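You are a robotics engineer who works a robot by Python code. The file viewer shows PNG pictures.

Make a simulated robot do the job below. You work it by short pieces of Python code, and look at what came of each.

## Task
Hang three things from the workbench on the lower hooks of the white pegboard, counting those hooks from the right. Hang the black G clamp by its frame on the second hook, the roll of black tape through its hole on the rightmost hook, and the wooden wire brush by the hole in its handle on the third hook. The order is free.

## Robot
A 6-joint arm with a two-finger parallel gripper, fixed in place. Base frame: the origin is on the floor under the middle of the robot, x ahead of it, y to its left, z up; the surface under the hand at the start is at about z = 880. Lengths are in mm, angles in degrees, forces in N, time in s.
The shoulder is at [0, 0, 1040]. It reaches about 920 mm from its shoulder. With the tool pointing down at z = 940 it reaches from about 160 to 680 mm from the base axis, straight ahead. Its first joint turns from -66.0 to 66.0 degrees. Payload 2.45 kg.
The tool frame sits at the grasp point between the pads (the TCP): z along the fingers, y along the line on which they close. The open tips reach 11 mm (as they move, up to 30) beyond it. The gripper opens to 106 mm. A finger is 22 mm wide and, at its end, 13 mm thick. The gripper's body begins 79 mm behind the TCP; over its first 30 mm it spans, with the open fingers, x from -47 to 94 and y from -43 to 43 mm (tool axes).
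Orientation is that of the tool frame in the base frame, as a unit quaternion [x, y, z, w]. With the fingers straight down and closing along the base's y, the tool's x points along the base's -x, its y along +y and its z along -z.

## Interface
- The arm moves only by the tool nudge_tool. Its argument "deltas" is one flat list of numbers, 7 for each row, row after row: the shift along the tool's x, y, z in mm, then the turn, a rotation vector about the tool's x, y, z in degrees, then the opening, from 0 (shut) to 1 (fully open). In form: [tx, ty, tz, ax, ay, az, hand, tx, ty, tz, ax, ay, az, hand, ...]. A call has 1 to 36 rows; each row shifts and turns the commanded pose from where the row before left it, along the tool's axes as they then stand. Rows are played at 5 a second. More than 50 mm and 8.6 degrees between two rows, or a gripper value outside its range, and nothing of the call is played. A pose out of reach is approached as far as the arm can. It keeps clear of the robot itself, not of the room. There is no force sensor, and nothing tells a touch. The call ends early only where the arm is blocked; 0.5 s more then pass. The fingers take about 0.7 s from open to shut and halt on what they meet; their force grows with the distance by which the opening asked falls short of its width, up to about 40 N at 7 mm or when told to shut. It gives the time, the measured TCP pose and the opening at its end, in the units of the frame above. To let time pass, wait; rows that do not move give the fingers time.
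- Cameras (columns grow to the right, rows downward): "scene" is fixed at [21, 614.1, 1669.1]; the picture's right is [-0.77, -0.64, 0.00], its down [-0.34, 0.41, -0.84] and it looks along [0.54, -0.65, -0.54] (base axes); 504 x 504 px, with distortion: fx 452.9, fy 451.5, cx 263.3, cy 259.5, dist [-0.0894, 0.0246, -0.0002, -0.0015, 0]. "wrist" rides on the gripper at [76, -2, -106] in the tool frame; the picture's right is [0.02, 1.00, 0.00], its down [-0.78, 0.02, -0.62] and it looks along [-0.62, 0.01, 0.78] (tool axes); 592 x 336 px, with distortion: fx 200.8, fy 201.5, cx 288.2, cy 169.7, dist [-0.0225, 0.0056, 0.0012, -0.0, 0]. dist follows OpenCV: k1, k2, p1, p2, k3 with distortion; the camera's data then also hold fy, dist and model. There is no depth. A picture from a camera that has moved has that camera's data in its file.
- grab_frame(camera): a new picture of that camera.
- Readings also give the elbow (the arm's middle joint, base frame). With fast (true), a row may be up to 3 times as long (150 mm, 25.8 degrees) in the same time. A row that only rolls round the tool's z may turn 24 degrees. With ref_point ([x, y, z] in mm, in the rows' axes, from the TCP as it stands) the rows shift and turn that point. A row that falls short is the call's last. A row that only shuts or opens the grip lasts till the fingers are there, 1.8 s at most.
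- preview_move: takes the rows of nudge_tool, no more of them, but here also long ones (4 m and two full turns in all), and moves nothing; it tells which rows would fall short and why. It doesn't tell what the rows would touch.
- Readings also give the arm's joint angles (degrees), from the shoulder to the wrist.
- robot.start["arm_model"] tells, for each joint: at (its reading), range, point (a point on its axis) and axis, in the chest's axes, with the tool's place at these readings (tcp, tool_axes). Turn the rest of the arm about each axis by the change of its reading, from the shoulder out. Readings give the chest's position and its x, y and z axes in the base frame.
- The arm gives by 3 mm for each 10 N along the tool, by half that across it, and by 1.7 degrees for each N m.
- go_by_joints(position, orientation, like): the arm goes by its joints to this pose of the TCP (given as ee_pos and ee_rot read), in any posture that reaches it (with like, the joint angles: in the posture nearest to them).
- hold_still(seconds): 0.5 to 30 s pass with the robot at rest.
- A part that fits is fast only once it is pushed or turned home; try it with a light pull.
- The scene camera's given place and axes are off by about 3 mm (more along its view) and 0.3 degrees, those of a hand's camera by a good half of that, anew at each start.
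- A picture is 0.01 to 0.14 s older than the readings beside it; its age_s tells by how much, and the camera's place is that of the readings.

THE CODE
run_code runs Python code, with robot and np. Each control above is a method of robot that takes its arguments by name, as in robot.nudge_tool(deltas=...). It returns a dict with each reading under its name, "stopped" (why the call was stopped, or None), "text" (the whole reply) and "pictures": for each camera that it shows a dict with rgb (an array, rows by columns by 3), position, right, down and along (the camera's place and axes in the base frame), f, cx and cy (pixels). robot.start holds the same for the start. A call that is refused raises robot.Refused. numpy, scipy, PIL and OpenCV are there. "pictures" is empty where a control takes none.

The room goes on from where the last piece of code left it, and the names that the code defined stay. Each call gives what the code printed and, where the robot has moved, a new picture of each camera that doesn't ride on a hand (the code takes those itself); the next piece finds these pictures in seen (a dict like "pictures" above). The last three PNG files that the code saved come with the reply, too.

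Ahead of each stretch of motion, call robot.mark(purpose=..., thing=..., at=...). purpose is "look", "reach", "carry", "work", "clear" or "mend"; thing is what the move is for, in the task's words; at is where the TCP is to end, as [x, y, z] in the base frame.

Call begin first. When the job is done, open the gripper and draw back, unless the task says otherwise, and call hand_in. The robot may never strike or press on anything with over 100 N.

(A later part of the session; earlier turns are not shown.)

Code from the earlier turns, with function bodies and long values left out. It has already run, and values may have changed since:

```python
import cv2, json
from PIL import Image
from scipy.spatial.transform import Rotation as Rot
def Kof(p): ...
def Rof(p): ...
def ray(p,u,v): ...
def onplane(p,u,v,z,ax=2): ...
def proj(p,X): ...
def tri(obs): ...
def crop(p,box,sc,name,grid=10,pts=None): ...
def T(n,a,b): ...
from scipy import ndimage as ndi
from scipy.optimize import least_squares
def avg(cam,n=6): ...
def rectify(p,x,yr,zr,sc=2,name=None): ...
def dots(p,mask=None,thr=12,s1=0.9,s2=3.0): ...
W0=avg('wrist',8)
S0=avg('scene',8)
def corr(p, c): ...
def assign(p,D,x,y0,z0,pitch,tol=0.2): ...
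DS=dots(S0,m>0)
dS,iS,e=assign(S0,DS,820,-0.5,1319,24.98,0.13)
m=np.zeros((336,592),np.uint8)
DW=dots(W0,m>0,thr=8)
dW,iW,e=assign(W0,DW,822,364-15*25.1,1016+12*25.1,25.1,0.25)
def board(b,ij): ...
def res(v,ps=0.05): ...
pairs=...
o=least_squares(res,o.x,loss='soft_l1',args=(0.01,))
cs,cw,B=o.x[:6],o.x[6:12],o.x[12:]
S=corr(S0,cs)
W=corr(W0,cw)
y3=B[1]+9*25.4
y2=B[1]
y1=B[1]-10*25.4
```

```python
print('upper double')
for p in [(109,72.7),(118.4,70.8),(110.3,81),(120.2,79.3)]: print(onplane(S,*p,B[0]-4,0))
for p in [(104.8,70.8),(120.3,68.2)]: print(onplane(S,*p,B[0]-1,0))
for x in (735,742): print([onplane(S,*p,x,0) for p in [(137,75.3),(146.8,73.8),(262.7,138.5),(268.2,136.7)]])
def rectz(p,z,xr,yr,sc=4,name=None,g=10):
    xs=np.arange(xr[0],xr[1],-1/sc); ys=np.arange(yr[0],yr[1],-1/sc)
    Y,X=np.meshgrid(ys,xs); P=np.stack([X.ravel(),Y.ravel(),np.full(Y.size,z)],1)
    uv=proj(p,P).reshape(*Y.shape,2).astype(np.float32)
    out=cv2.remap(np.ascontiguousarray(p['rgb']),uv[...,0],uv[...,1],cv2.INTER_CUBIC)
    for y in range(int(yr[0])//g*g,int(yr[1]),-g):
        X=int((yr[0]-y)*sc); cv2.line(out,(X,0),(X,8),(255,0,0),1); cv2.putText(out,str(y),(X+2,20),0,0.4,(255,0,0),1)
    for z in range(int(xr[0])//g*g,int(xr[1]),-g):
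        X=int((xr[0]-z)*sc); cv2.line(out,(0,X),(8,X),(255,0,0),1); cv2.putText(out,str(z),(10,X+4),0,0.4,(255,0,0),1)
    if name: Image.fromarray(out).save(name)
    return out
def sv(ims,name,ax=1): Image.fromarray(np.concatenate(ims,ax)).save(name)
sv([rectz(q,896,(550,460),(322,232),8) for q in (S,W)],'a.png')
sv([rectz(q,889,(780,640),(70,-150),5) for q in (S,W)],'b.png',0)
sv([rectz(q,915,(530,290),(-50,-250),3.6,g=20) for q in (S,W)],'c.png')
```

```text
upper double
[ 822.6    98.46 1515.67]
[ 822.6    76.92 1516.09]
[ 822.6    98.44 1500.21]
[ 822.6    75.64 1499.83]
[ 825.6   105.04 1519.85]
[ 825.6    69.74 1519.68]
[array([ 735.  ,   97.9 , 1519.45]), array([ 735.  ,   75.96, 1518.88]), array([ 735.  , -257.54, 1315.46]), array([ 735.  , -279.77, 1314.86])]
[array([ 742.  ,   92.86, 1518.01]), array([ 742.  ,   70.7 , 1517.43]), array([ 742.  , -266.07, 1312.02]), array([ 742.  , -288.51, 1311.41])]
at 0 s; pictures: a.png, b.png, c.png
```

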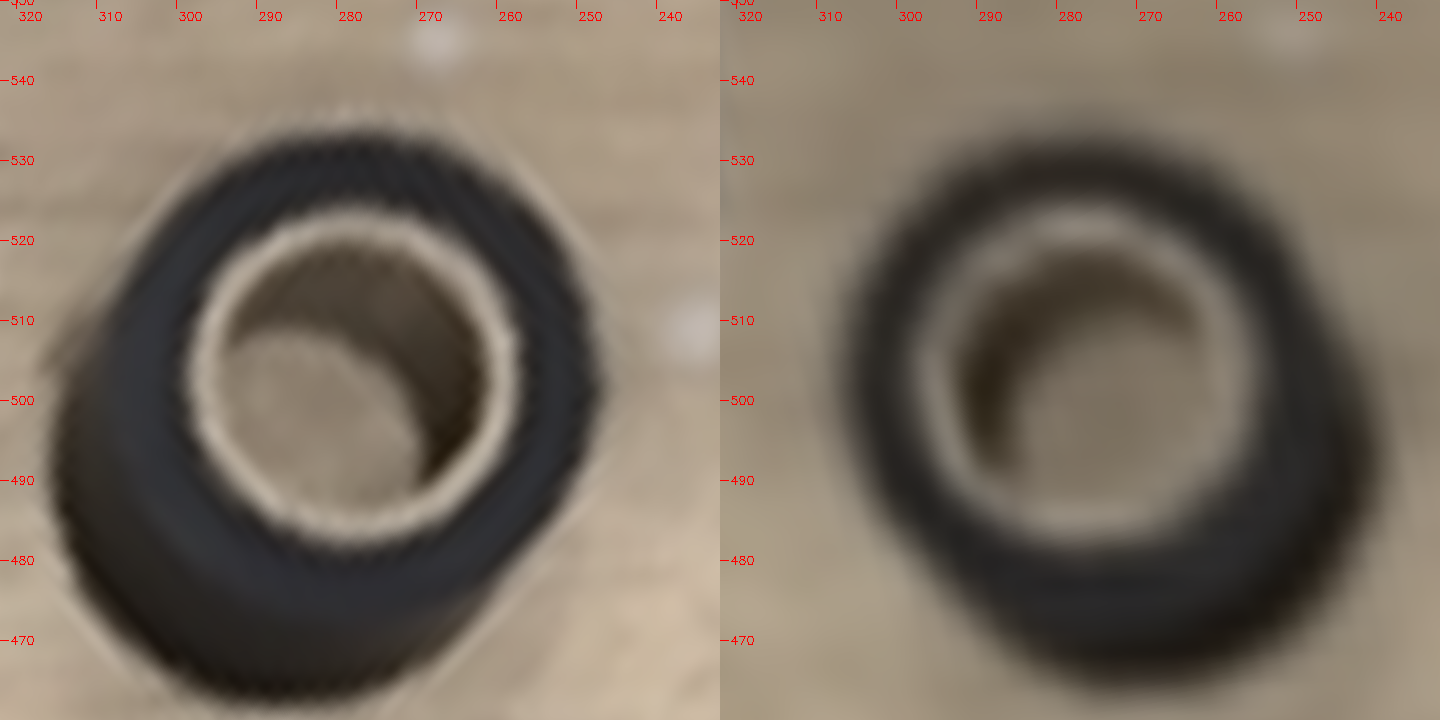

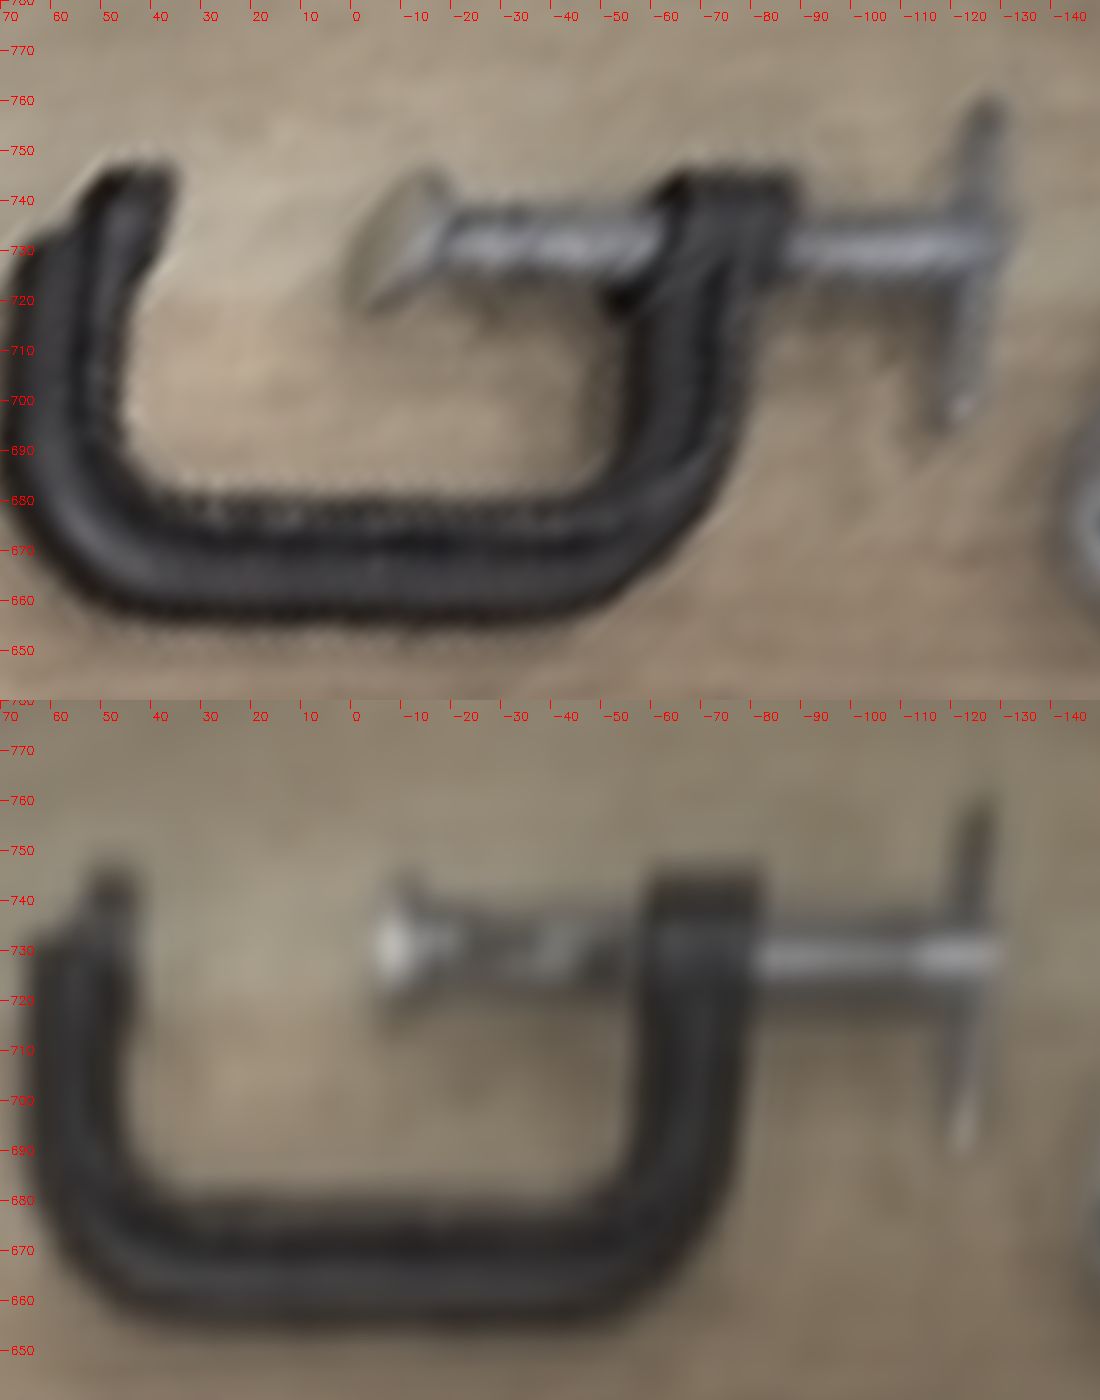

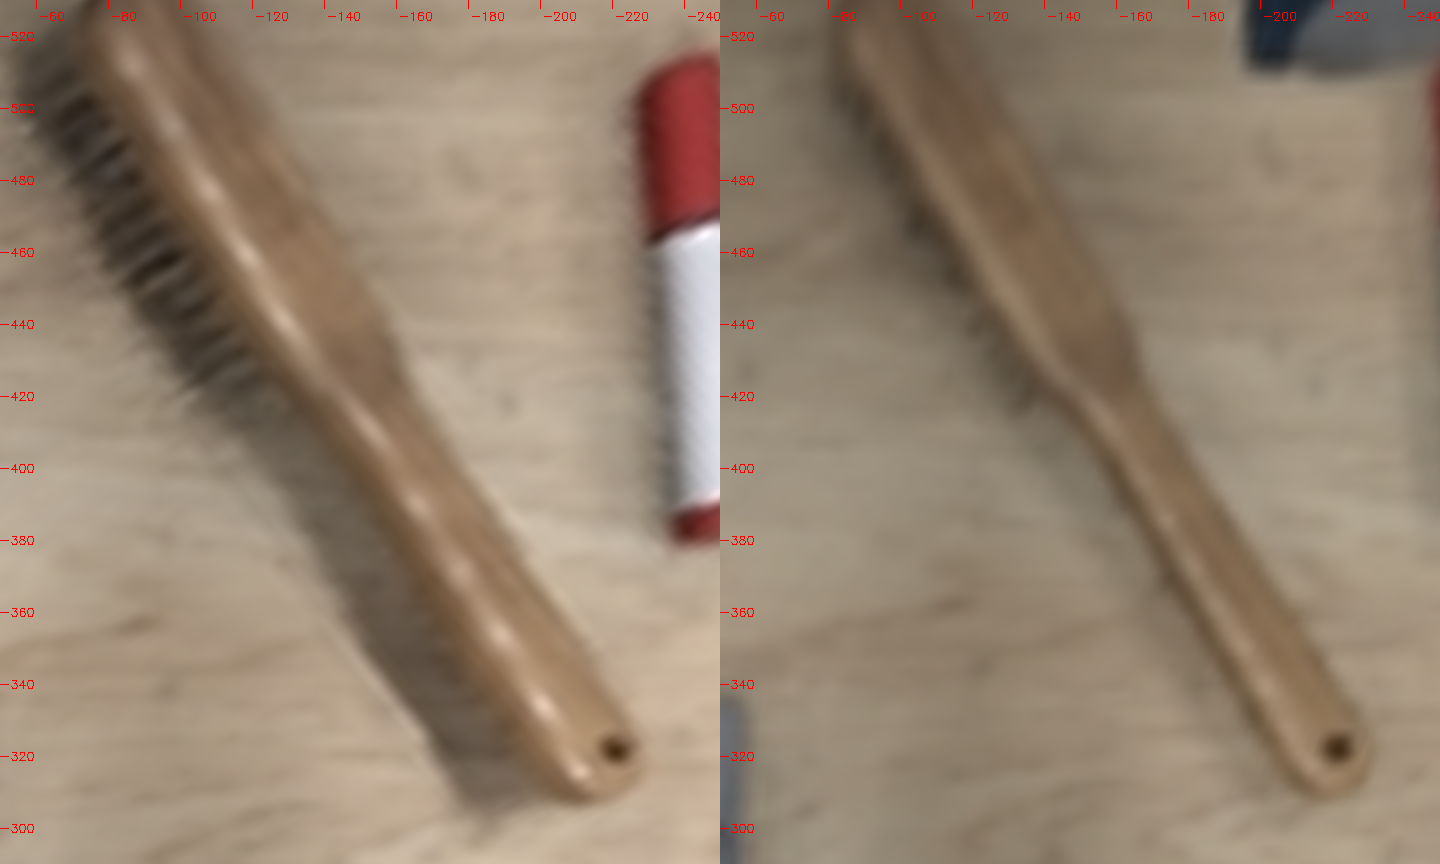

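```python
np.set_printoptions(precision=1)
def Rx(a): return Rot.from_euler('x',a,degrees=True).as_matrix()
def Ry(a): return Rot.from_euler('y',a,degrees=True).as_matrix()
def Rz(a): return Rot.from_euler('z',a,degrees=True).as_matrix()
R0=np.array([[0,0,1],[0,1,0],[-1,0,0.]])
SH=np.array([0.2,-0.5,1040.5])
def fk(q):
    q1,q2,_,q4,q5,q6,q7=q; R=Rz(-q1)@Rx(q5)@Ry(q6)@R0@Rz(q7)
    r=312*np.sin(np.radians(q2))+288*np.sin(np.radians(q4))+100; h=312*np.cos(np.radians(q2))+288*np.cos(np.radians(q4))
    return SH+Rz(-q1)@np.array([r,0,h])+226*R[:,2],R
def ik(p,R):
    w=np.array(p)-226*R[:,2]-SH; az=np.degrees(np.arctan2(w[1],w[0])); r=np.hypot(w[0],w[1])-100; d=np.hypot(r,w[2])
    a=np.degrees(np.arctan2(r,w[2])); c=np.clip((312**2+d*d-288**2)/(2*312*d),-1,1); c2=np.clip((288**2+d*d-312**2)/(2*288*d),-1,1)
    M=Rz(-az)@R@R0.T; e=Rot.from_matrix(M).as_euler('XYX',degrees=True)
    return np.array([-az,a-np.degrees(np.arccos(c)),0,a+np.degrees(np.arccos(c2)),e[0],e[1],e[2]]),d
print(fk(robot.start['joint angles']), ik([265.1,56.9,1374],Ry(90)@R0))
def totool(p,pos,R):
    q=dict(p); q['position']=R.T@(np.array(p['position'])-pos)
    for k in('right','down','along'): q[k]=R.T@p[k]
    return q
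P0=np.array(robot.start['ee_pos']);Rs=Rot.from_quat(robot.start['ee_rot']).as_matrix()
WT=totool(W,P0,Rs);print(WT['position'],WT['along']*100)
print('shelf',tri([(S,54,326),(W,382,236)]),tri([(S,31,309.7),(W,376,248.5)]),onplane(S,54,326,367,1),onplane(S,55.5,332.5,367,1))
print('nozzle',tri([(S,249,221),(W,213,232)]))
print('brush head',onplane(W,240.5,145.5,912),onplane(S,279.5,328,912))
crop(W0,(100,120,260,290),6,'a.png')
crop(S0,(330,20,480,250),5,'b.png')
crop(S0,(20,290,100,350),10,'c.png')
print(robot.preview_move(deltas=[0,0,100,0,0,0,1])['text'])
```

```text
(array([ 265.6,   57.4, 1373.4]), array([[-1.,  0.,  0.],
       [-0.,  1.,  0.],
       [-0.,  0., -1.]])) (array([-12.2,   4.7,   0. ,  30.3,  -0. ,  90. ,  12.2]), np.float64(585.0619724515889))
[  75.    -0.1 -105.9] [-61.7   1.3  78.7]
shelf (array([ 736.8,  365.7, 1109.2]), [2.2, 2.2]) (array([ 816.9,  370.8, 1107.7]), [0.3, 0.3]) [ 732.3  367.  1109.9] [ 735.8  367.  1091.6]
nozzle (array([ 691. , -149.5, 1137.2]), [0.4, 0.4])
brush head [537.7 -93.2 912. ] [537.5 -83.5 912. ]
every row is in reach
at 0 s; pictures: scene, a.png, b.png, c.png
```

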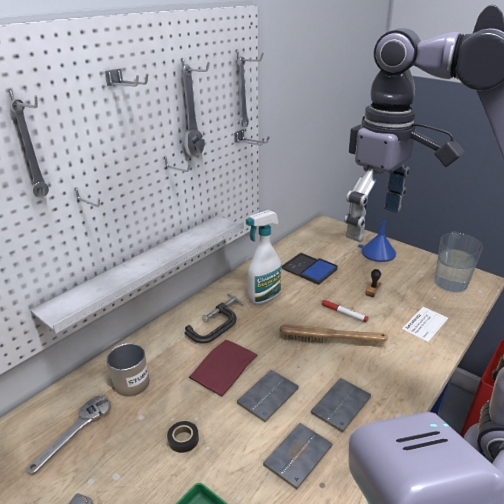

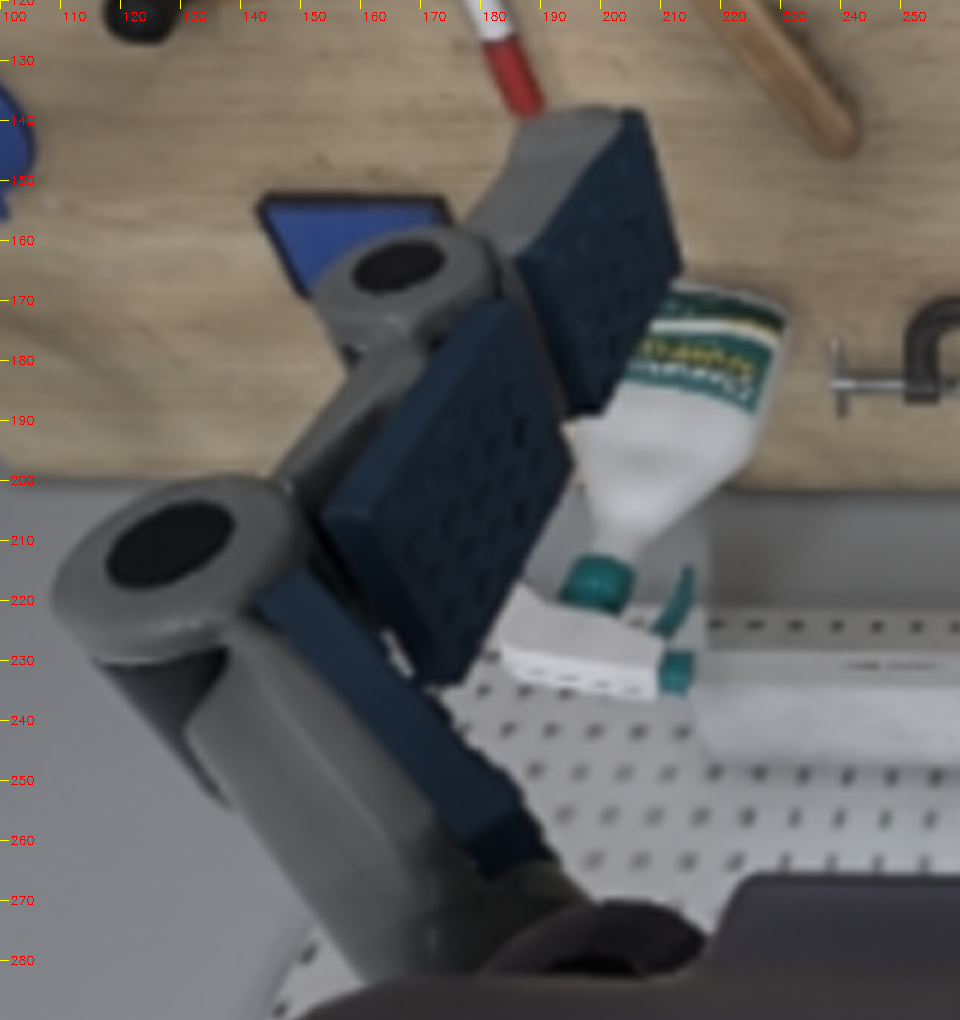

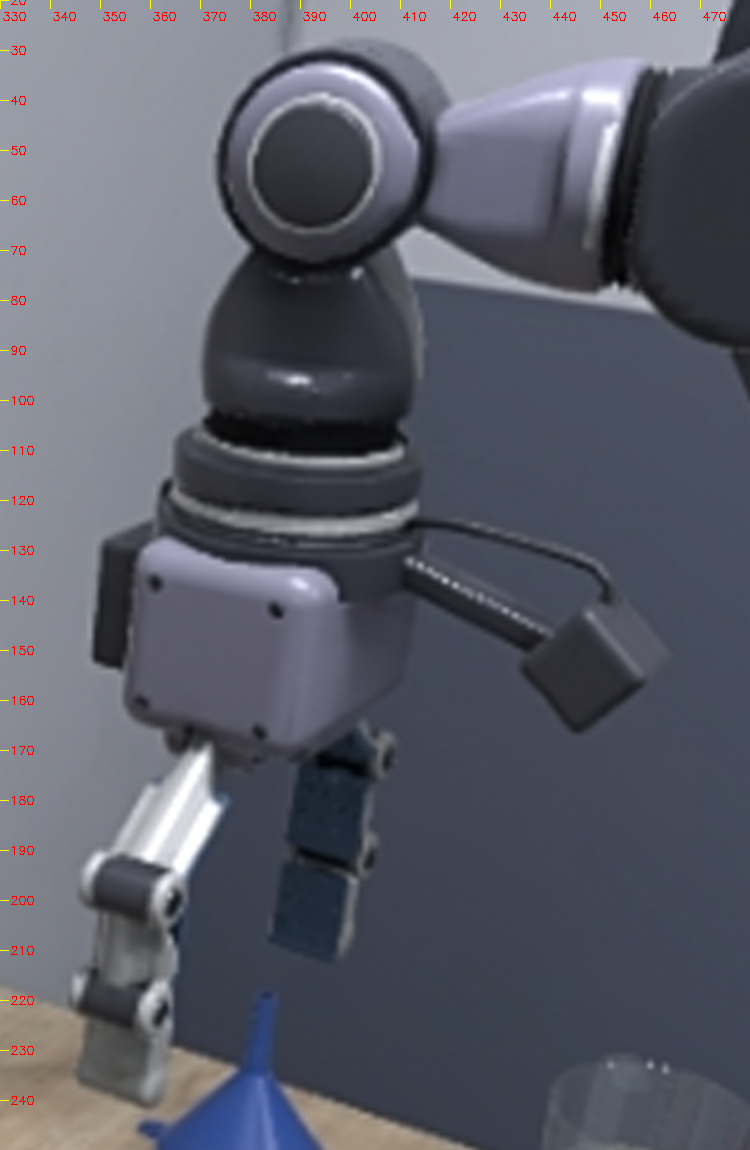

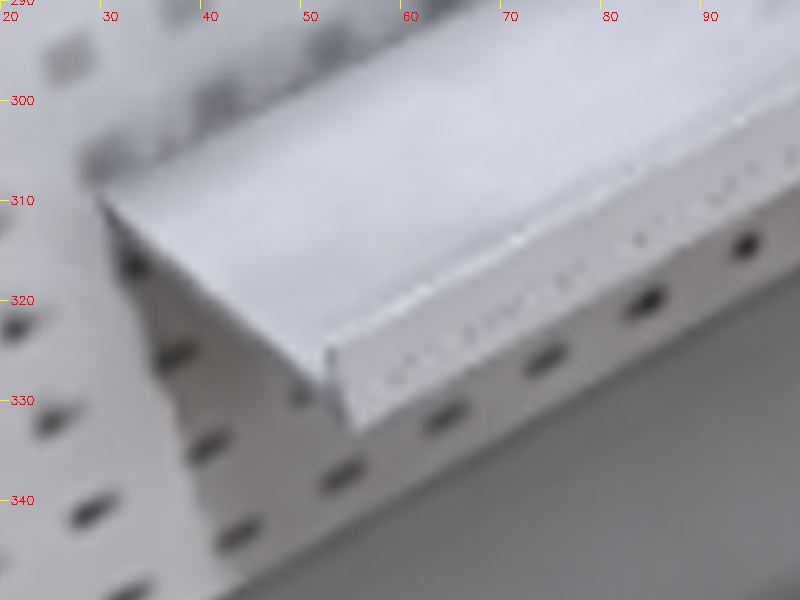

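```python
for n,p in (('tip +x',(207,138.5)),('tip -x',(213.6,165)),('pad base +x',(189,164)),('pad2 top',(183.5,171)),('pad2 base',(161,207))): print(n,onplane(WT,*p,-53,1))
for n,p in (('j3',(166.5,164.5)),('j2',(128.5,211)),('j1',(197,282))): print(n,onplane(WT,*p,13,0))
ST=totool(S,P0,Rs)
for n,p in (('j3',(362,222.5)),('j2',(364.7,200)),('j1',(367.5,167.5))): print(n,onplane(ST,*p,13,0))
print('tips',onplane(ST,384,208.3,-53,1),onplane(ST,396,212.3,-53,1))
from scipy.spatial.transform import Slerp
from scipy.interpolate import CubicSpline, PchipInterpolator
CMD=[P0.copy(),Rs.copy(),1.0]
def rows_of(poses,start=None):
    p,R,_=start or CMD; out=[]
    for p2,R2,h in poses:
        out.append(np.r_[R.T@(p2-p),np.degrees(Rot.from_matrix(R.T@R2).as_rotvec()),h]); p,R=p2,R2
    return np.array(out)
def resample(P,Rm,H,vmax=45,wmax=8.0,ease=True,nmin=1):
    # dense path -> rows, with gentle start and end
    ds=np.linalg.norm(np.diff(P,axis=0),axis=1)/vmax
    da=np.degrees((Rm[:-1].inv()*Rm[1:]).magnitude())/wmax
    c=np.r_[0,np.cumsum(np.maximum(np.maximum(ds,da),1e-9))]
    for n in range(nmin,200):
        w=np.ones(n)
        if ease and n>=4: w[0]=0.5;w[-1]=0.35;w[-2]=0.7
        if w.sum()>=c[-1]: break
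    t=np.minimum(np.cumsum(w)/w.sum()*c[-1],c[-1]); sl=Slerp(c,Rm)
    return [(np.array([np.interp(x,c,P[:,k]) for k in range(3)]),sl(x).as_matrix(),float(np.clip(np.interp(x,c,H),0,1))) for x in t]
def path(keys,start=None,joint=False,**kw):
    # keys: (p,R,hand); a smooth curve through them from the commanded pose
    keys=[tuple(start or CMD)]+list(keys)
    P=np.array([k[0] for k in keys],float); Rm=Rot.from_matrix(np.array([k[1] for k in keys])); H=np.array([k[2] for k in keys])
    seg=np.maximum(np.linalg.norm(np.diff(P,axis=0),axis=1)/45,np.degrees((Rm[:-1].inv()*Rm[1:]).magnitude())/8)
    u=np.r_[0,np.cumsum(np.maximum(seg,1e-3))]; t=np.linspace(0,u[-1],400)
    Pd=PchipInterpolator(u,P)(t); Hd=np.interp(t,u,H)
    return resample(Pd,Slerp(u,Rm)(t),Hd,**kw)
def show(poses):
    for p,R,h in poses:
        q,d=ik(p,R); print(p,'z',np.round(R[:,2],2).tolist(),'h%.2f'%h,q[[0,1,3,4,5,6]],'%.0f'%d)
    r=rows_of(poses); print(len(r),'rows',np.linalg.norm(r[:,:3],axis=1).max(),np.linalg.norm(r[:,3:6],axis=1).max())
    if len(r)<=36: print(robot.preview_move(deltas=r.ravel().tolist())['text'])
LAST=None
def go(poses,**kw):
    global LAST
    r=rows_of(poses); o=robot.nudge_tool(deltas=[float(x) for x in r.ravel()],**kw); LAST=o
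    CMD[:]=[np.array(poses[-1][0],float),poses[-1][1],poses[-1][2]]
    R=Rot.from_quat(o['ee_rot']).as_matrix()
    print(o['text']); print('err',np.array(o['ee_pos'])-CMD[0],np.degrees(Rot.from_matrix(R@CMD[1].T).as_rotvec()),'stopped',o['stopped']); return o
def ori(pitch,yaw=0,roll=0): return Rz(yaw)@Ry(pitch)@R0@Rz(roll)
TAPE=np.array([503.5,277.3,886])
Rt=ori(70,20)
pre=TAPE-Rt[:,2]*(20+65)
pl=path([(np.array([400,200,1120.]),ori(77,13),0.85),(pre,Rt,0.8)]);show(pl)
```

```text
tip +x [  7.9 -53.   11.9]
tip -x [-13.9 -53.   11.6]
pad base +x [  9.  -53.  -18.2]
pad2 top [  9.6 -53.  -25. ]
pad2 base [  9.1 -53.  -48.9]
j3 [ 13.  -61.1 -24.2]
j2 [ 13.  -61.6 -54.6]
j1 [ 13.  -25.4 -80.4]
j3 [ 13.   68.7 -18. ]
j2 [ 13.   69.3 -50.6]
j1 [ 13.   72.8 -95.3]
tips [-10.9 -53.   14.3] [  9.5 -53.   14.7]
[ 274.4   67.7 1357.3] z [0.02, 0.0, -1.0] h0.99 [-14.    1.3  36.7  -0.1  89.1  13.2] 572
[ 292.8   88.7 1323.6] z [0.05, 0.01, -1.0] h0.97 [-17.3  -2.6  46.8  -0.4  87.4  14.6] 545
[ 311.3  109.2 1289.5] z [0.08, 0.01, -1.0] h0.95 [-20.   -4.5  55.5  -0.9  85.7  15.6] 520
[ 329.7  129.  1255.1] z [0.11, 0.02, -0.99] h0.93 [-22.3  -5.1  63.5  -1.4  84.   16.2] 496
[ 348.1  148.3 1220.3] z [0.14, 0.03, -0.99] h0.91 [-24.3  -4.6  71.2  -1.9  82.3  16.5] 474
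[ 366.4  167.  1185.2] z [0.17, 0.03, -0.99] h0.89 [-26.   -3.1  78.8  -2.5  80.6  16.4] 453
[ 384.7  185.2 1149.8] z [0.2, 0.04, -0.98] h0.87 [-27.4  -0.8  86.3  -3.   78.9  16.2] 435
[ 403.   202.9 1114.1] z [0.22, 0.05, -0.97] h0.85 [-28.5   2.5  93.6  -3.5  77.2  15.6] 420
[ 421.2  219.8 1078. ] z [0.25, 0.07, -0.97] h0.84 [-29.3   6.5 100.8  -3.7  75.5  14.9] 409
[ 439.3  236.1 1041.6] z [0.27, 0.08, -0.96] h0.82 [-30.   11.4 107.8  -3.8  73.8  13.9] 400
[ 457.3  251.7 1004.8] z [0.3, 0.1, -0.95] h0.81 [-30.5  16.9 114.5  -3.9  72.2  12.9] 395
[469.9 262.2 978.9] z [0.31, 0.11, -0.94] h0.80 [-30.8  21.1 119.   -3.9  71.   12. ] 395
[476.2 267.4 965.9] z [0.32, 0.12, -0.94] h0.80 [-30.9  23.3 121.1  -3.9  70.4  11.6] 395
13 rows 43.81710600834799 2.509519508355272
every row is in reach
at 0 s; pictures: scene
```

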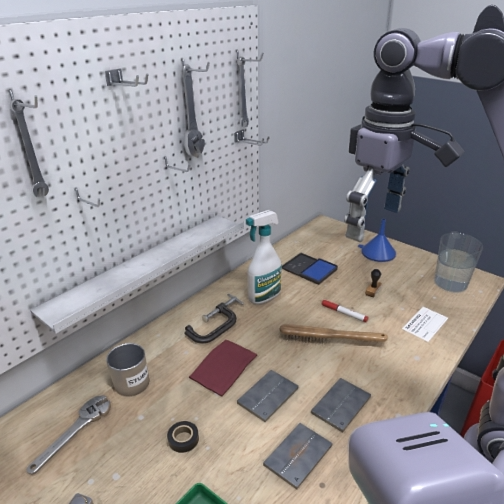

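```python
robot.mark(purpose='reach',thing='roll of black tape',at=[496,274.5,908])
go(pl)
VIEWS={}
def snap(name,n=4):
    w=avg('wrist',n); s=avg('scene',2)
    VIEWS[name]=dict(w=w,s=s,pos=np.array(LAST['ee_pos']),R=Rot.from_quat(LAST['ee_rot']).as_matrix(),cmd=[CMD[0].copy(),CMD[1].copy()],width=LAST['width']); return w,s
w,s=snap('t1'); W1=corr(w,cw)
print(totool(w,VIEWS['t1']['pos'],VIEWS['t1']['R'])['position'])
crop(w,(0,0,592,336),2.4,'a.png',grid=50)
rectz(W1,895,(560,450),(335,225),8,'b.png');
```

```text
time: 3.2
ee_pos: [478.9, 270.0, 964.5]
ee_rot: [-0.171, 0.97, 0.03, 0.171]
width: 85.2
joint angles: [-31.0, 23.9, 0.0, 120.9, -3.9, 70.4, 11.7]
elbow: [107.7, 64.1, 1321.8]
joints allow a turn about the tool's z of: [160.0, -180.0]
chest position: [0.2, -0.5, 1040.5]
chest axes: [[1.0, 0.0, 0.0], [0.0, 1.0, 0.0], [0.0, 0.0, 1.0]]
err [ 2.7  2.6 -1.4] [-0.  0. -0.] stopped None
[  76.2   -1.8 -107.3]
at 3 s; pictures: scene, a.png, b.png
```

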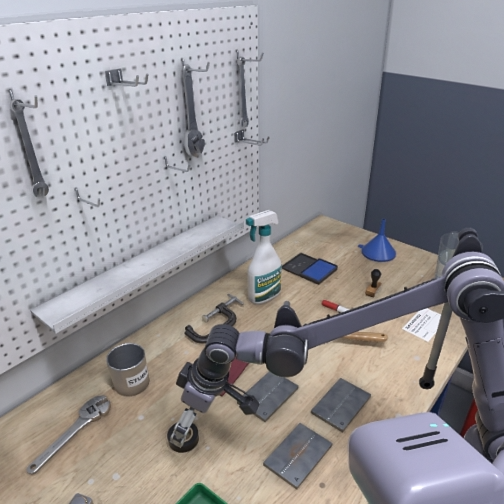

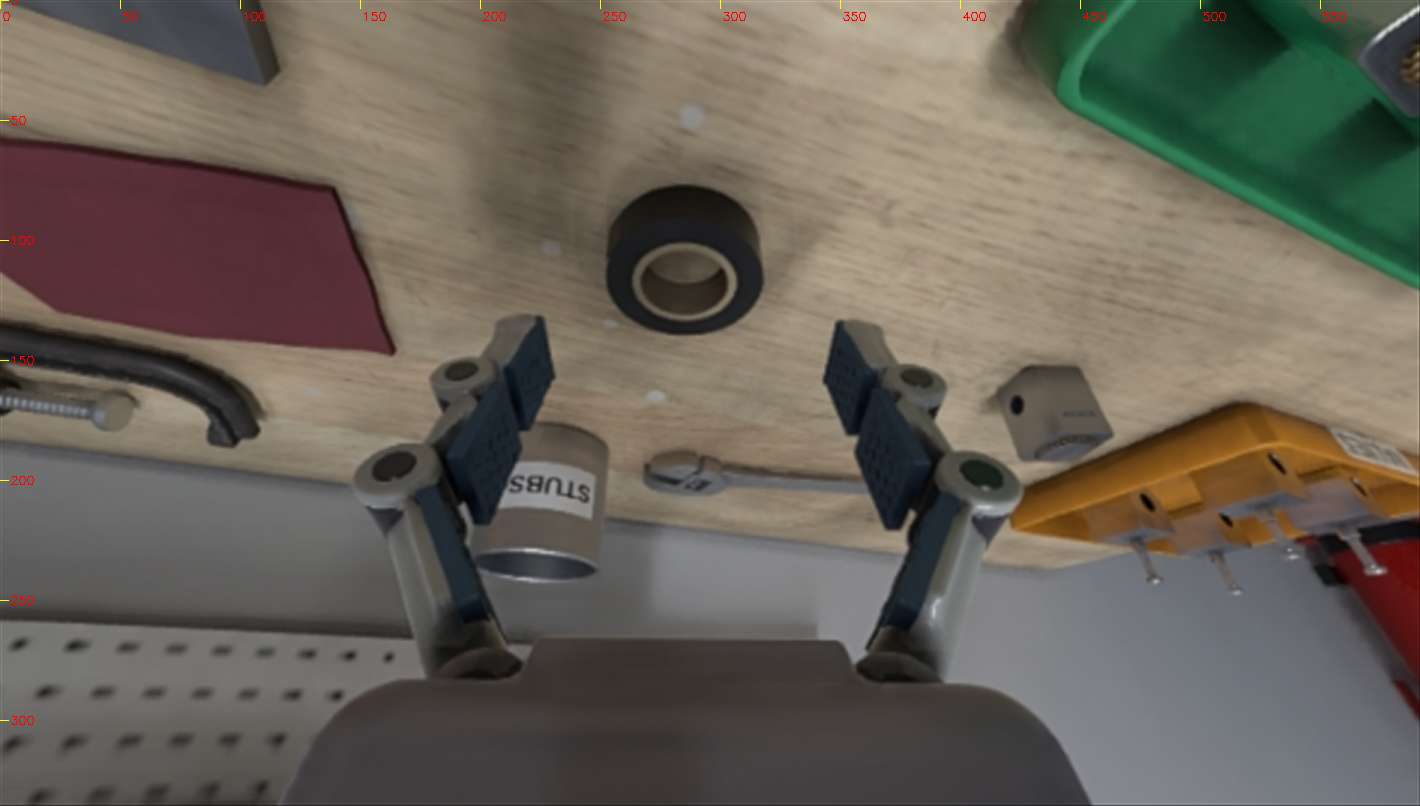

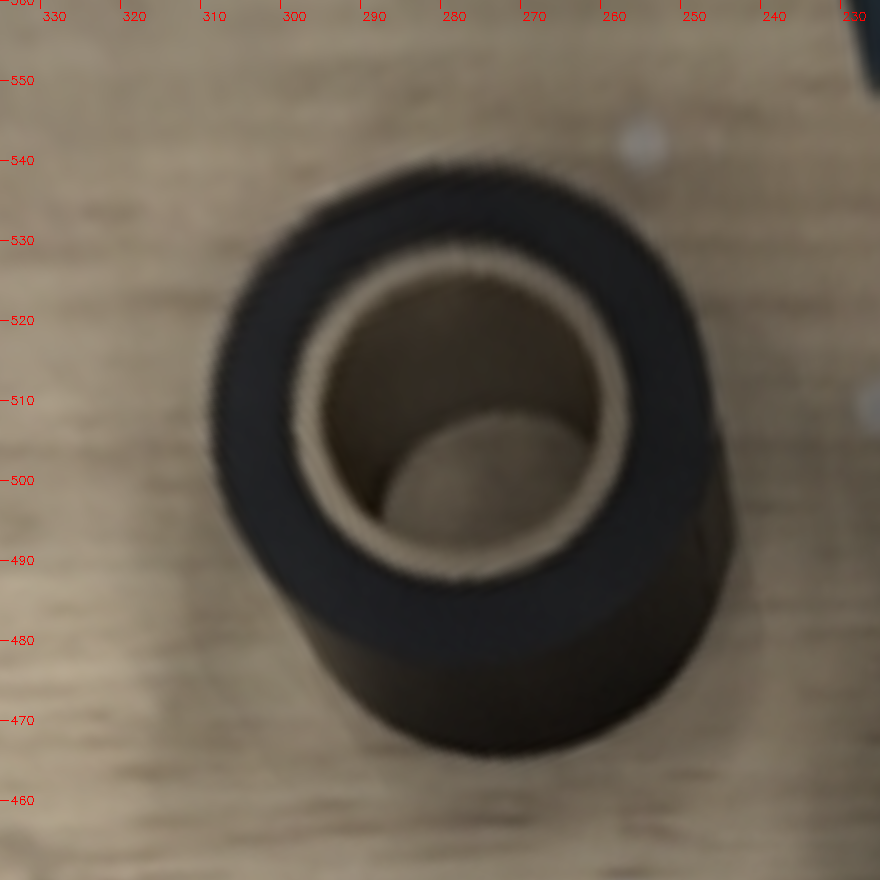

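```python
def blob(p,u,v,sign=1,s1=1.0,s2=4.0,rad=3):
    g=p['rgb'].astype(float)[...,2 if sign>0 else 1]; d=sign*(ndi.gaussian_filter(g,s1)-ndi.gaussian_filter(g,s2))
    u0,v0=int(round(u)),int(round(v)); sub=d[v0-rad:v0+rad+1,u0-rad:u0+rad+1]; j,i=np.unravel_index(sub.argmax(),sub.shape); U,V=u0-rad+i,v0-rad+j
    a=d[V,U-1:U+2];b=d[V-1:V+2,U]
    return (U+0.5*(a[0]-a[2])/(a[0]-2*a[1]+a[2]),V+0.5*(b[0]-b[2])/(b[0]-2*b[1]+b[2]))
PIC={'S':S0,'W0':W0,'t1':VIEWS['t1']['w']}
PTS={}
def add(n,**o): PTS.setdefault(n,{}).update(o)
w=PIC['t1']
add('spotA',S=blob(S0,207.3,447.7),W0=blob(W0,350.2,118.6),t1=blob(w,288,49,s1=2.5,s2=8))
add('spotB',S=blob(S0,195.7,418.3),t1=blob(w,229.5,103.3,s1=2,s2=6))
add('spotC',S=blob(S0,172,418.7),W0=blob(W0,343,147),t1=blob(w,254.5,134.5))
add('spotD',S=blob(S0,141,417.5),W0=blob(W0,351.3,160),t1=blob(w,273,165,s1=1.5))
add('brushhole',S=blob(S0,382.5,334.7,-1,rad=1),W0=blob(W0,181.5,74.5,-1,rad=1))
add('pad1',S=(225.5,339.5),W0=(272.7,164.7));add('pad2',S=(256.7,354.7),W0=(269.7,141.7));add('clampT',S=(235,298.5),W0=(239.8,183.7))
add('tape',S=(182.2,433.2),W0=(353.3,135.8),t1=tuple(proj(W1,[508.5,277.5,895])[0]))
print(PTS)
GRID={'S':(dS,iS,0.6),'W0':(dW,iW,0.4)}
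def addgrid(name,poly,thr=10,tol=0.25,s1=1.2,s2=4,sig=0.5):
    p=PIC[name]; m=np.zeros(p['rgb'].shape[:2],np.uint8)
    for pl_ in poly: cv2.fillPoly(m,[np.array(pl_)],1)
    D=dots(p,m>0,thr,s1,s2); d,i,e=assign(corr(p,cw),D,B[0],B[1],B[2],B[3],tol); print(name,len(D),len(d),np.median(e,0)*25.4); GRID[name]=(d,i,sig)
addgrid('t1',[[(3,263),(170,269),(150,285),(120,315),(3,315)]])
TABLE=['spotA','spotB','spotC','spotD']
DV={}
def cam(name):
    if name=='S': return corr(S0,cs)
    q=corr(PIC[name],cw); q['position']=q['position']+DV.get(name,np.zeros(3)); return q
def BA(verbose=True):
    global cs,cw,B,S,X3,ZT
    names=[n for n in PIC if n!='S']; pn=list(PTS)
    x0=np.r_[cs,cw,B,877,np.concatenate([DV.get(n,np.zeros(3)) for n in names]),np.concatenate([tri([(cam(k),*uv) for k,uv in PTS[n].items()])[0] for n in pn])]
    def f(v):
        c={'S':corr(S0,v[:6])}; dv=v[18:18+3*len(names)].reshape(-1,3); X=v[18+3*len(names):].reshape(-1,3)
        for n,d in zip(names,dv):
            q=corr(PIC[n],v[6:12]); q['position']=q['position']+d; c[n]=q
        b=v[12:17]
        r=[v[:6]/np.array([3,3,5,.3,.3,.3]),v[6:12]/np.array([1.7,1.7,3,.2,.2,.2]),[(b[3]-25.4)/0.02,b[4]/0.2],dv.ravel()/0.7]
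        for n,(d,i,sg) in GRID.items(): r.append((proj(c[n],board(b,i))-d).ravel()/sg)
        for n,x in zip(pn,X):
            for k,uv in PTS[n].items(): r.append((proj(c[k],x)[0]-uv)/0.45)
            if n in TABLE: r.append([(x[2]-v[17])/0.1])
        return np.concatenate(r)
    o=least_squares(f,x0,loss='soft_l1',f_scale=2); v=o.x
    cs,cw,B,ZT=v[:6],v[6:12],v[12:17],v[17]
    for n,d in zip(names,v[18:18+3*len(names)].reshape(-1,3)): DV[n]=d
    X3=dict(zip(pn,v[18+3*len(names):].reshape(-1,3))); S=cam('S')
    print('cs',np.round(cs,2).tolist(),'cw',np.round(cw,2).tolist(),'B',np.round(B,2).tolist(),'table %.1f'%ZT,'rms %.2f'%np.sqrt(np.mean(o.fun**2)),DV)
    if verbose:
        for n in pn: print(n,X3[n],{k:np.round(proj(cam(k),X3[n])[0]-uv,1).tolist() for k,uv in PTS[n].items()})
BA()
crop(w,(200,60,380,190),7,'a.png');
```

```text
{'spotA': {'S': (np.float64(207.0529160950432), np.float64(447.78125688681195)), 'W0': (np.float64(350.96881218208244), np.float64(119.09770419294155)), 't1': (np.float64(288.12115387172645), np.float64(48.59302238186577))}, 'spotB': {'S': (np.float64(195.66566674397492), np.float64(418.2841809334707)), 't1': (np.float64(229.2581522422728), np.float64(103.464648899214))}, 'spotC': {'S': (np.float64(172.3659005906823), np.float64(419.09309668057807)), 'W0': (np.float64(343.26785000561864), np.float64(147.2418470405761)), 't1': (np.float64(254.44801912647318), np.float64(134.57614497676093))}, 'spotD': {'S': (np.float64(140.4798689161635), np.float64(417.13913976265957)), 'W0': (np.float64(351.38385811006646), np.float64(160.23228613552527)), 't1': (np.float64(273.11369599331925), np.float64(165.03958204672205))}, 'brushhole': {'S': (np.float64(382.63168287429573), np.float64(334.72899519409253)), 'W0': (np.float64(181.5306422907796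), np.float64(74.90279130175966))}, 'pad1': {'S': (225.5, 339.5), 'W0': (272.7, 164.7)}, 'pad2': {'S': (256.7, 354.7), 'W0': (269.7, 141.7)}, 'clampT': {'S': (235, 298.5), 'W0': (239.8, 183.7)}, 'tape': {'S': (182.2, 433.2), 'W0': (353.3, 135.8), 't1': (np.float64(285.08765834383064), np.float64(118.630877166012))}}
t1 22 22 [0.4 2.1]
cs [0.12, -0.97, 1.45, 0.06, 0.29, 0.16] cw [0.62, 0.0, -0.72, 0.14, -0.12, 0.07] B [827.4, -14.55, 1315.86, 25.4, -0.01] table 878.4 rms 0.47 {'W0': array([ 0.2, -0.1,  0.2]), 't1': array([-0.2,  0.2, -0.2])}
spotA [453.5 260.2 878.4] {'S': [0.1, -0.1], 'W0': [-0.6, -0.5], 't1': [0.2, 0.1]}
spotB [523.9 224.1 878.4] {'S': [-0.0, -0.4], 't1': [0.1, -0.1]}
spotC [560.1 257.9 878.4] {'S': [-0.2, -0.2], 'W0': [0.1, -0.1], 't1': [-0.0, -0.2]}
spotD [615.4 298.3 878.4] {'S': [-0.0, -0.1], 'W0': [0.1, -0.0], 't1': [-0.0, -0.1]}
brushhole [ 322.6 -220.4  918.3] {'S': [-0.2, -0.1], 'W0': [-0.1, -0.2]}
pad1 [640.3   7.6 881.3] {'S': [0.0, 0.0], 'W0': [0.0, 0.1]}
pad2 [542.5   0.2 882.5] {'S': [0.2, 0.2], 'W0': [0.0, 0.4]}
clampT [ 726.6 -123.8  893.6] {'S': [-0.0, -0.0], 'W0': [0.0, -0.0]}
tape [505.3 276.9 897.8] {'S': [-0.0, -0.2], 'W0': [0.3, 0.3], 't1': [0.0, -0.2]}
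at 3 s; pictures: a.png
```

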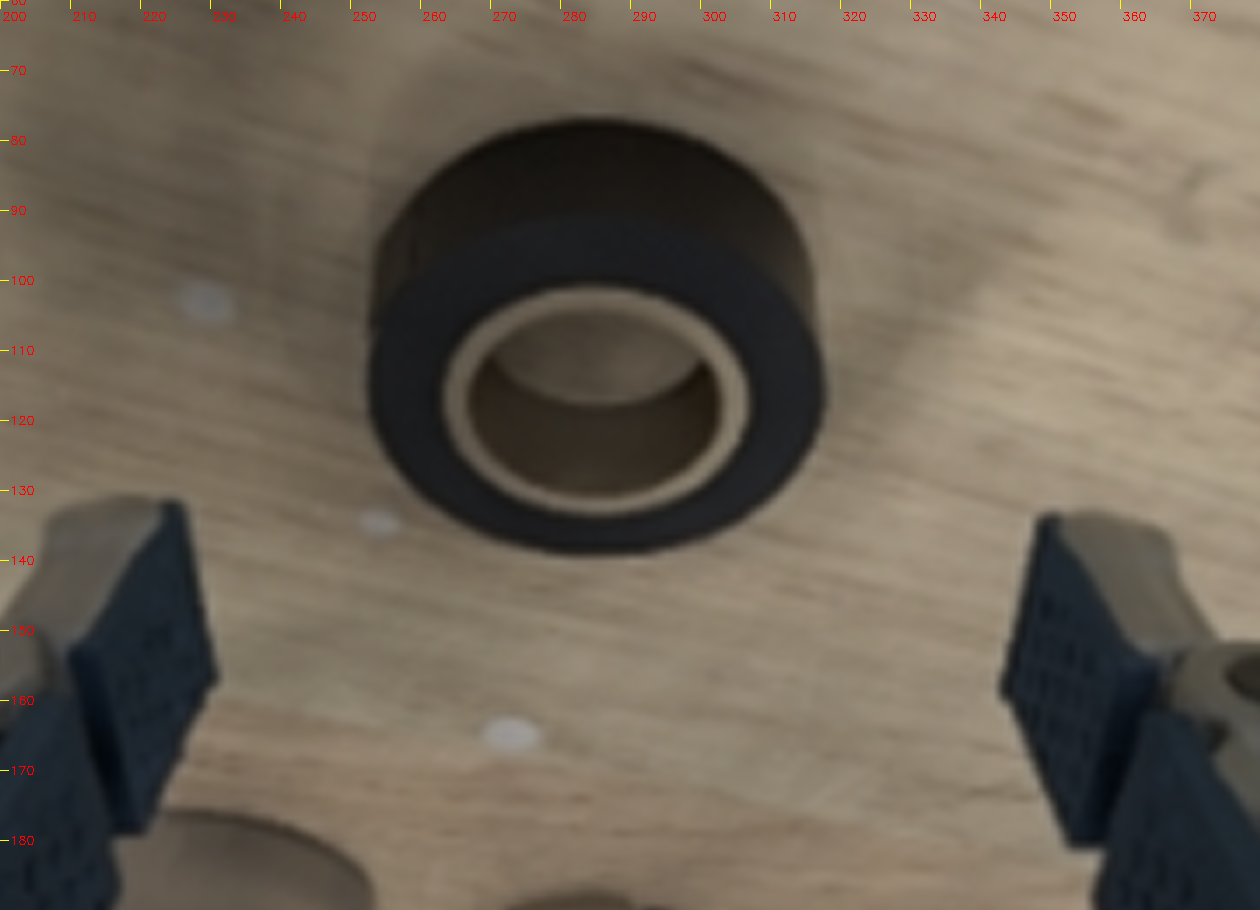

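```python
CAMT=np.array([76,-2,-106.])
def actual(name):
    v=VIEWS[name]; pc=np.array(v['w']['position'])-v['R']@CAMT
    return (pc+v['pos'])/2, v['R']
def camtool(name):
    v=VIEWS[name]; q=totool(v['w'],v['pos'],v['R']); q['position']=CAMT.copy(); return corr(q,cw)
C=camtool('t1')
for a,b in (((226.3,132),(348,133.7)),((231,156.7),(343,158.7)),((212.5,153.5),(362,156))):
    o,d1=ray(C,*a);o,d2=ray(C,*b)
    A=np.array([[d1[1],-d2[1]],[d1[2],-d2[2]]]); t=np.linalg.solve(A,[-85.2,0]); print(o+t[0]*d1,o+t[1]*d2)
pa,Ra=actual('t1'); print(pa,pa-CMD[0]); print('tape in tool',Ra.T@(np.array([505.3,276.9,888])-pa))
```

```text
[ 10.  -43.5  19.5] [10.1 41.7 19.5]
[-10.5 -43.2  18.9] [-10.8  42.   18.9]
[ 12.7 -43.2 -11.7] [ 12.5  42.  -11.7]
[478.5 270.  965.1] [ 2.4  2.6 -0.8]
tape in tool [ 0.5 -2.6 81.8]
at 3 s; pictures: none, as the robot has not moved
```

```python
g=CMD[0]+CMD[1]@np.array([0.5,-2.0,58.8])
pl=[(CMD[0]+(g-CMD[0])*f,Rt,h) for f,h in((0.35,0.78),(0.7,0.75),(0.92,0.72),(1,0.72),(1,0.72),(1,0.45))]
go(pl)
w,s=snap('t2'); print(actual('t2')[0]-CMD[0])
crop(w,(200,60,380,220),6,'a.png');
```

```text
time: 4.8
ee_pos: [494.7, 272.6, 908.3]
ee_rot: [-0.17, 0.97, 0.029, 0.171]
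width: 61.5
joint angles: [-30.3, 32.3, 0.0, 129.3, -3.8, 70.3, 11.1]
elbow: [144.6, 83.6, 1303.3]
joints allow a turn about the tool's z of: [160.0, -180.0]
chest position: [0.2, -0.5, 1040.5]
chest axes: [[1.0, 0.0, 0.0], [0.0, 1.0, 0.0], [0.0, 0.0, 1.0]]
err [-0.6  0.4 -2.1] [-0.1 -0.  -0.1] stopped None
[-0.1  1.1 -1.8]
at 5 s; pictures: scene, a.png
```

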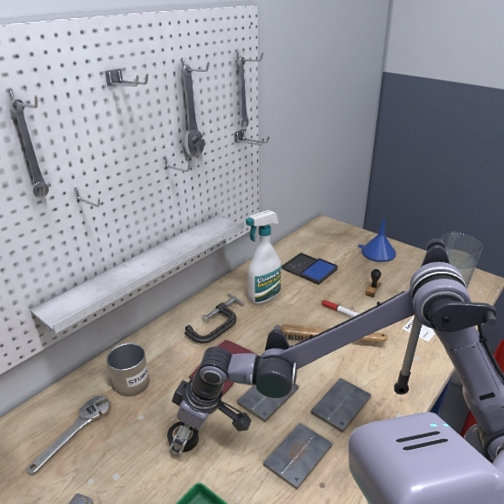

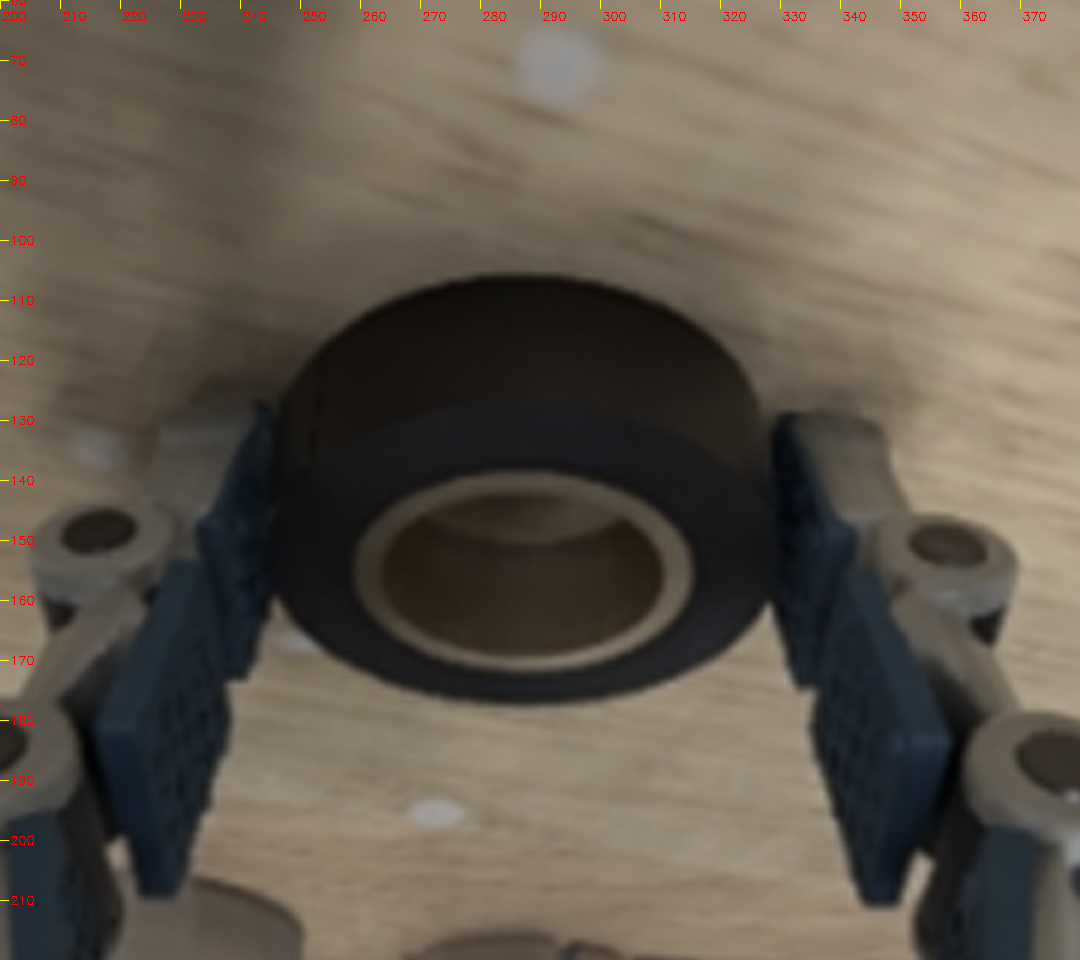

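```python
def hooks():
    y3=B[1]+9*25.4;y2=B[1];y1=B[1]-10*25.4
    for n,y,pts in(('h3',y3,[(78.3,197),(97.8,205.6),(98.6,198.3)]),('h2',y2,[(167,165.5),(187,170.8),(189,164.5)]),('h1L',y1+11,[(238,140),(260,145),(262.7,138.5)]),('h1R',y1-11,[(243,137.5),(266.3,142.3),(268.2,136.7)])):
        print(n,[onplane(S,*p,y,1) for p in pts])
hooks()
pa,Ra=actual('t2'); TC=Ra.T@(np.array([505.3,276.9,888.2])-pa); TA=Ra.T@np.array([0,0,-1.]); print(TC,TA)
TC=np.array([TC[0],0,TC[2]])
Rh=ori(15,0); ax=Rh@TA
cpre=np.array([738,-268.5,1311])-ax*62
ppre=cpre-Rh@TC
pl=path([(CMD[0]+[-3,-6,70],ori(66,18),0.45),(np.array([560,10,1240.]),ori(38,4),0.45),(ppre,Rh,0.45)]);show(pl)
```

```text
h3 [array([ 822.1,  214. , 1299.1]), array([ 752.6,  214. , 1300.9]), array([ 744.1,  214. , 1318.5])]
h2 [array([ 821. ,  -14.6, 1297. ]), array([ 752.8,  -14.6, 1300.6]), array([ 744.2,  -14.6, 1317.3])]
h1L [array([ 819.7, -257.6, 1297.5]), array([ 744. , -257.6, 1299.4]), array([ 735. , -257.6, 1318.3])]
h1R [array([ 821.4, -279.6, 1298.7]), array([ 741. , -279.6, 1301.7]), array([ 734.8, -279.6, 1317.8])]
[-3.1 -0.  22.9] [0.3 0.  0.9]
[493.9 271.5 932.3] z [0.34, 0.12, -0.93] h0.45 [-30.4  29.  126.3  -4.3  69.2  11.8] 397
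[492.3 266.9 976. ] z [0.38, 0.13, -0.92] h0.45 [-30.5  23.  120.2  -5.4  66.9  13.5] 397
[ 493.9  255.2 1018.1] z [0.44, 0.12, -0.89] h0.45 [-30.   17.3 114.5  -7.3  63.6  15.3] 397
[ 498.5  233.9 1056.2] z [0.5, 0.12, -0.86] h0.45 [-28.3  12.2 109.3  -8.6  60.3  15.8] 398
[ 505.1  207.  1090.2] z [0.55, 0.11, -0.83] h0.45 [-25.5   7.9 104.5  -9.1  57.   15. ] 400
[ 512.9  176.6 1120.9] z [0.59, 0.11, -0.8] h0.45 [-22.    4.5 100.1  -8.8  53.7  13.2] 403
[ 521.6  144.  1149. ] z [0.64, 0.1, -0.76] h0.45 [-17.9   1.9  96.1  -7.5  50.4  10.4] 409
[ 531.   110.  1175.1] z [0.68, 0.09, -0.73] h0.45 [-13.4   0.1  92.5  -5.4  47.1   6.8] 416
[ 540.9   74.8 1199.5] z [0.72, 0.08, -0.69] h0.45 [-8.6 -0.9 89.3 -2.3 43.9  2.5] 424
[ 551.3   38.9 1222.5] z [0.76, 0.07, -0.65] h0.45 [-3.6 -1.2 86.5  1.7 40.7 -2.6] 433
[ 562.3    2.5 1244.4] z [0.79, 0.05, -0.61] h0.45 [ 1.4 -0.7 84.2  6.8 37.6 -8.6] 443
[ 574.3  -34.5 1264.9] z [0.83, 0.05, -0.56] h0.45 [  6.6   0.8  82.3  14.2  35.2 -17.3] 455
[ 587.4  -71.9 1283.7] z [0.86, 0.04, -0.51] h0.45 [ 11.6   3.1  80.6  22.4  33.5 -26.6] 468
[ 601.3 -109.9 1300.8] z [0.89, 0.03, -0.46] h0.45 [ 16.2   6.4  79.1  31.1  32.6 -35.8] 483
[ 616.  -148.4 1316. ] z [0.91, 0.02, -0.41] h0.45 [ 20.5  10.4  77.6  39.7  32.4 -44.7] 500
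[ 631.4 -187.4 1329.2] z [0.93, 0.02, -0.36] h0.45 [ 24.4  15.3  76.   47.8  32.6 -52.8] 518
[ 647.2 -226.8 1340.3] z [0.95, 0.01, -0.31] h0.45 [ 27.8  21.   74.1  55.3  33.3 -60.1] 537
[ 658.6 -254.6 1346.7] z [0.96, 0.0, -0.28] h0.45 [ 30.   25.7  72.3  60.2  33.8 -64.6] 551
[ 664.3 -268.6 1349.5] z [0.97, 0.0, -0.26] h0.45 [ 31.   28.2  71.3  62.5  34.1 -66.7] 558
19 rows 43.91478139978475 4.074645967625635
every row is in reach
at 5 s; pictures: scene
```

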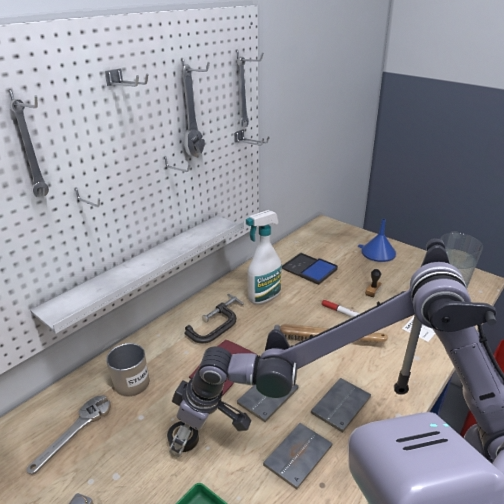

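```python
robot.mark(purpose='carry',thing='roll of black tape',at=[750,-268,1290])
go(pl)
w,s=snap('t3'); print(actual('t3')[0]-CMD[0])
crop(w,(0,0,592,336),2.4,'a.png',grid=50)
crop(w,(230,50,350,190),8,'b.png')
crop(s,(220,90,340,190),9,'c.png');
```

```text
time: 9.1
ee_pos: [663.5, -270.3, 1349.4]
ee_rot: [-0.001, 0.793, 0.002, 0.609]
width: 61.5
joint angles: [31.3, 28.4, 0.0, 71.1, 63.0, 34.6, -67.1]
elbow: [126.2, -76.3, 1314.2]
joints allow a turn about the tool's z of: [240.0, -100.0]
chest position: [0.2, -0.5, 1040.5]
chest axes: [[1.0, 0.0, 0.0], [0.0, 1.0, 0.0], [0.0, 0.0, 1.0]]
err [-0.8 -1.7 -0.1] [ 0.1 -0.   0.2] stopped None
[-0.4 -2.  -0.3]
at 9 s; pictures: scene, a.png, b.png, c.png
```

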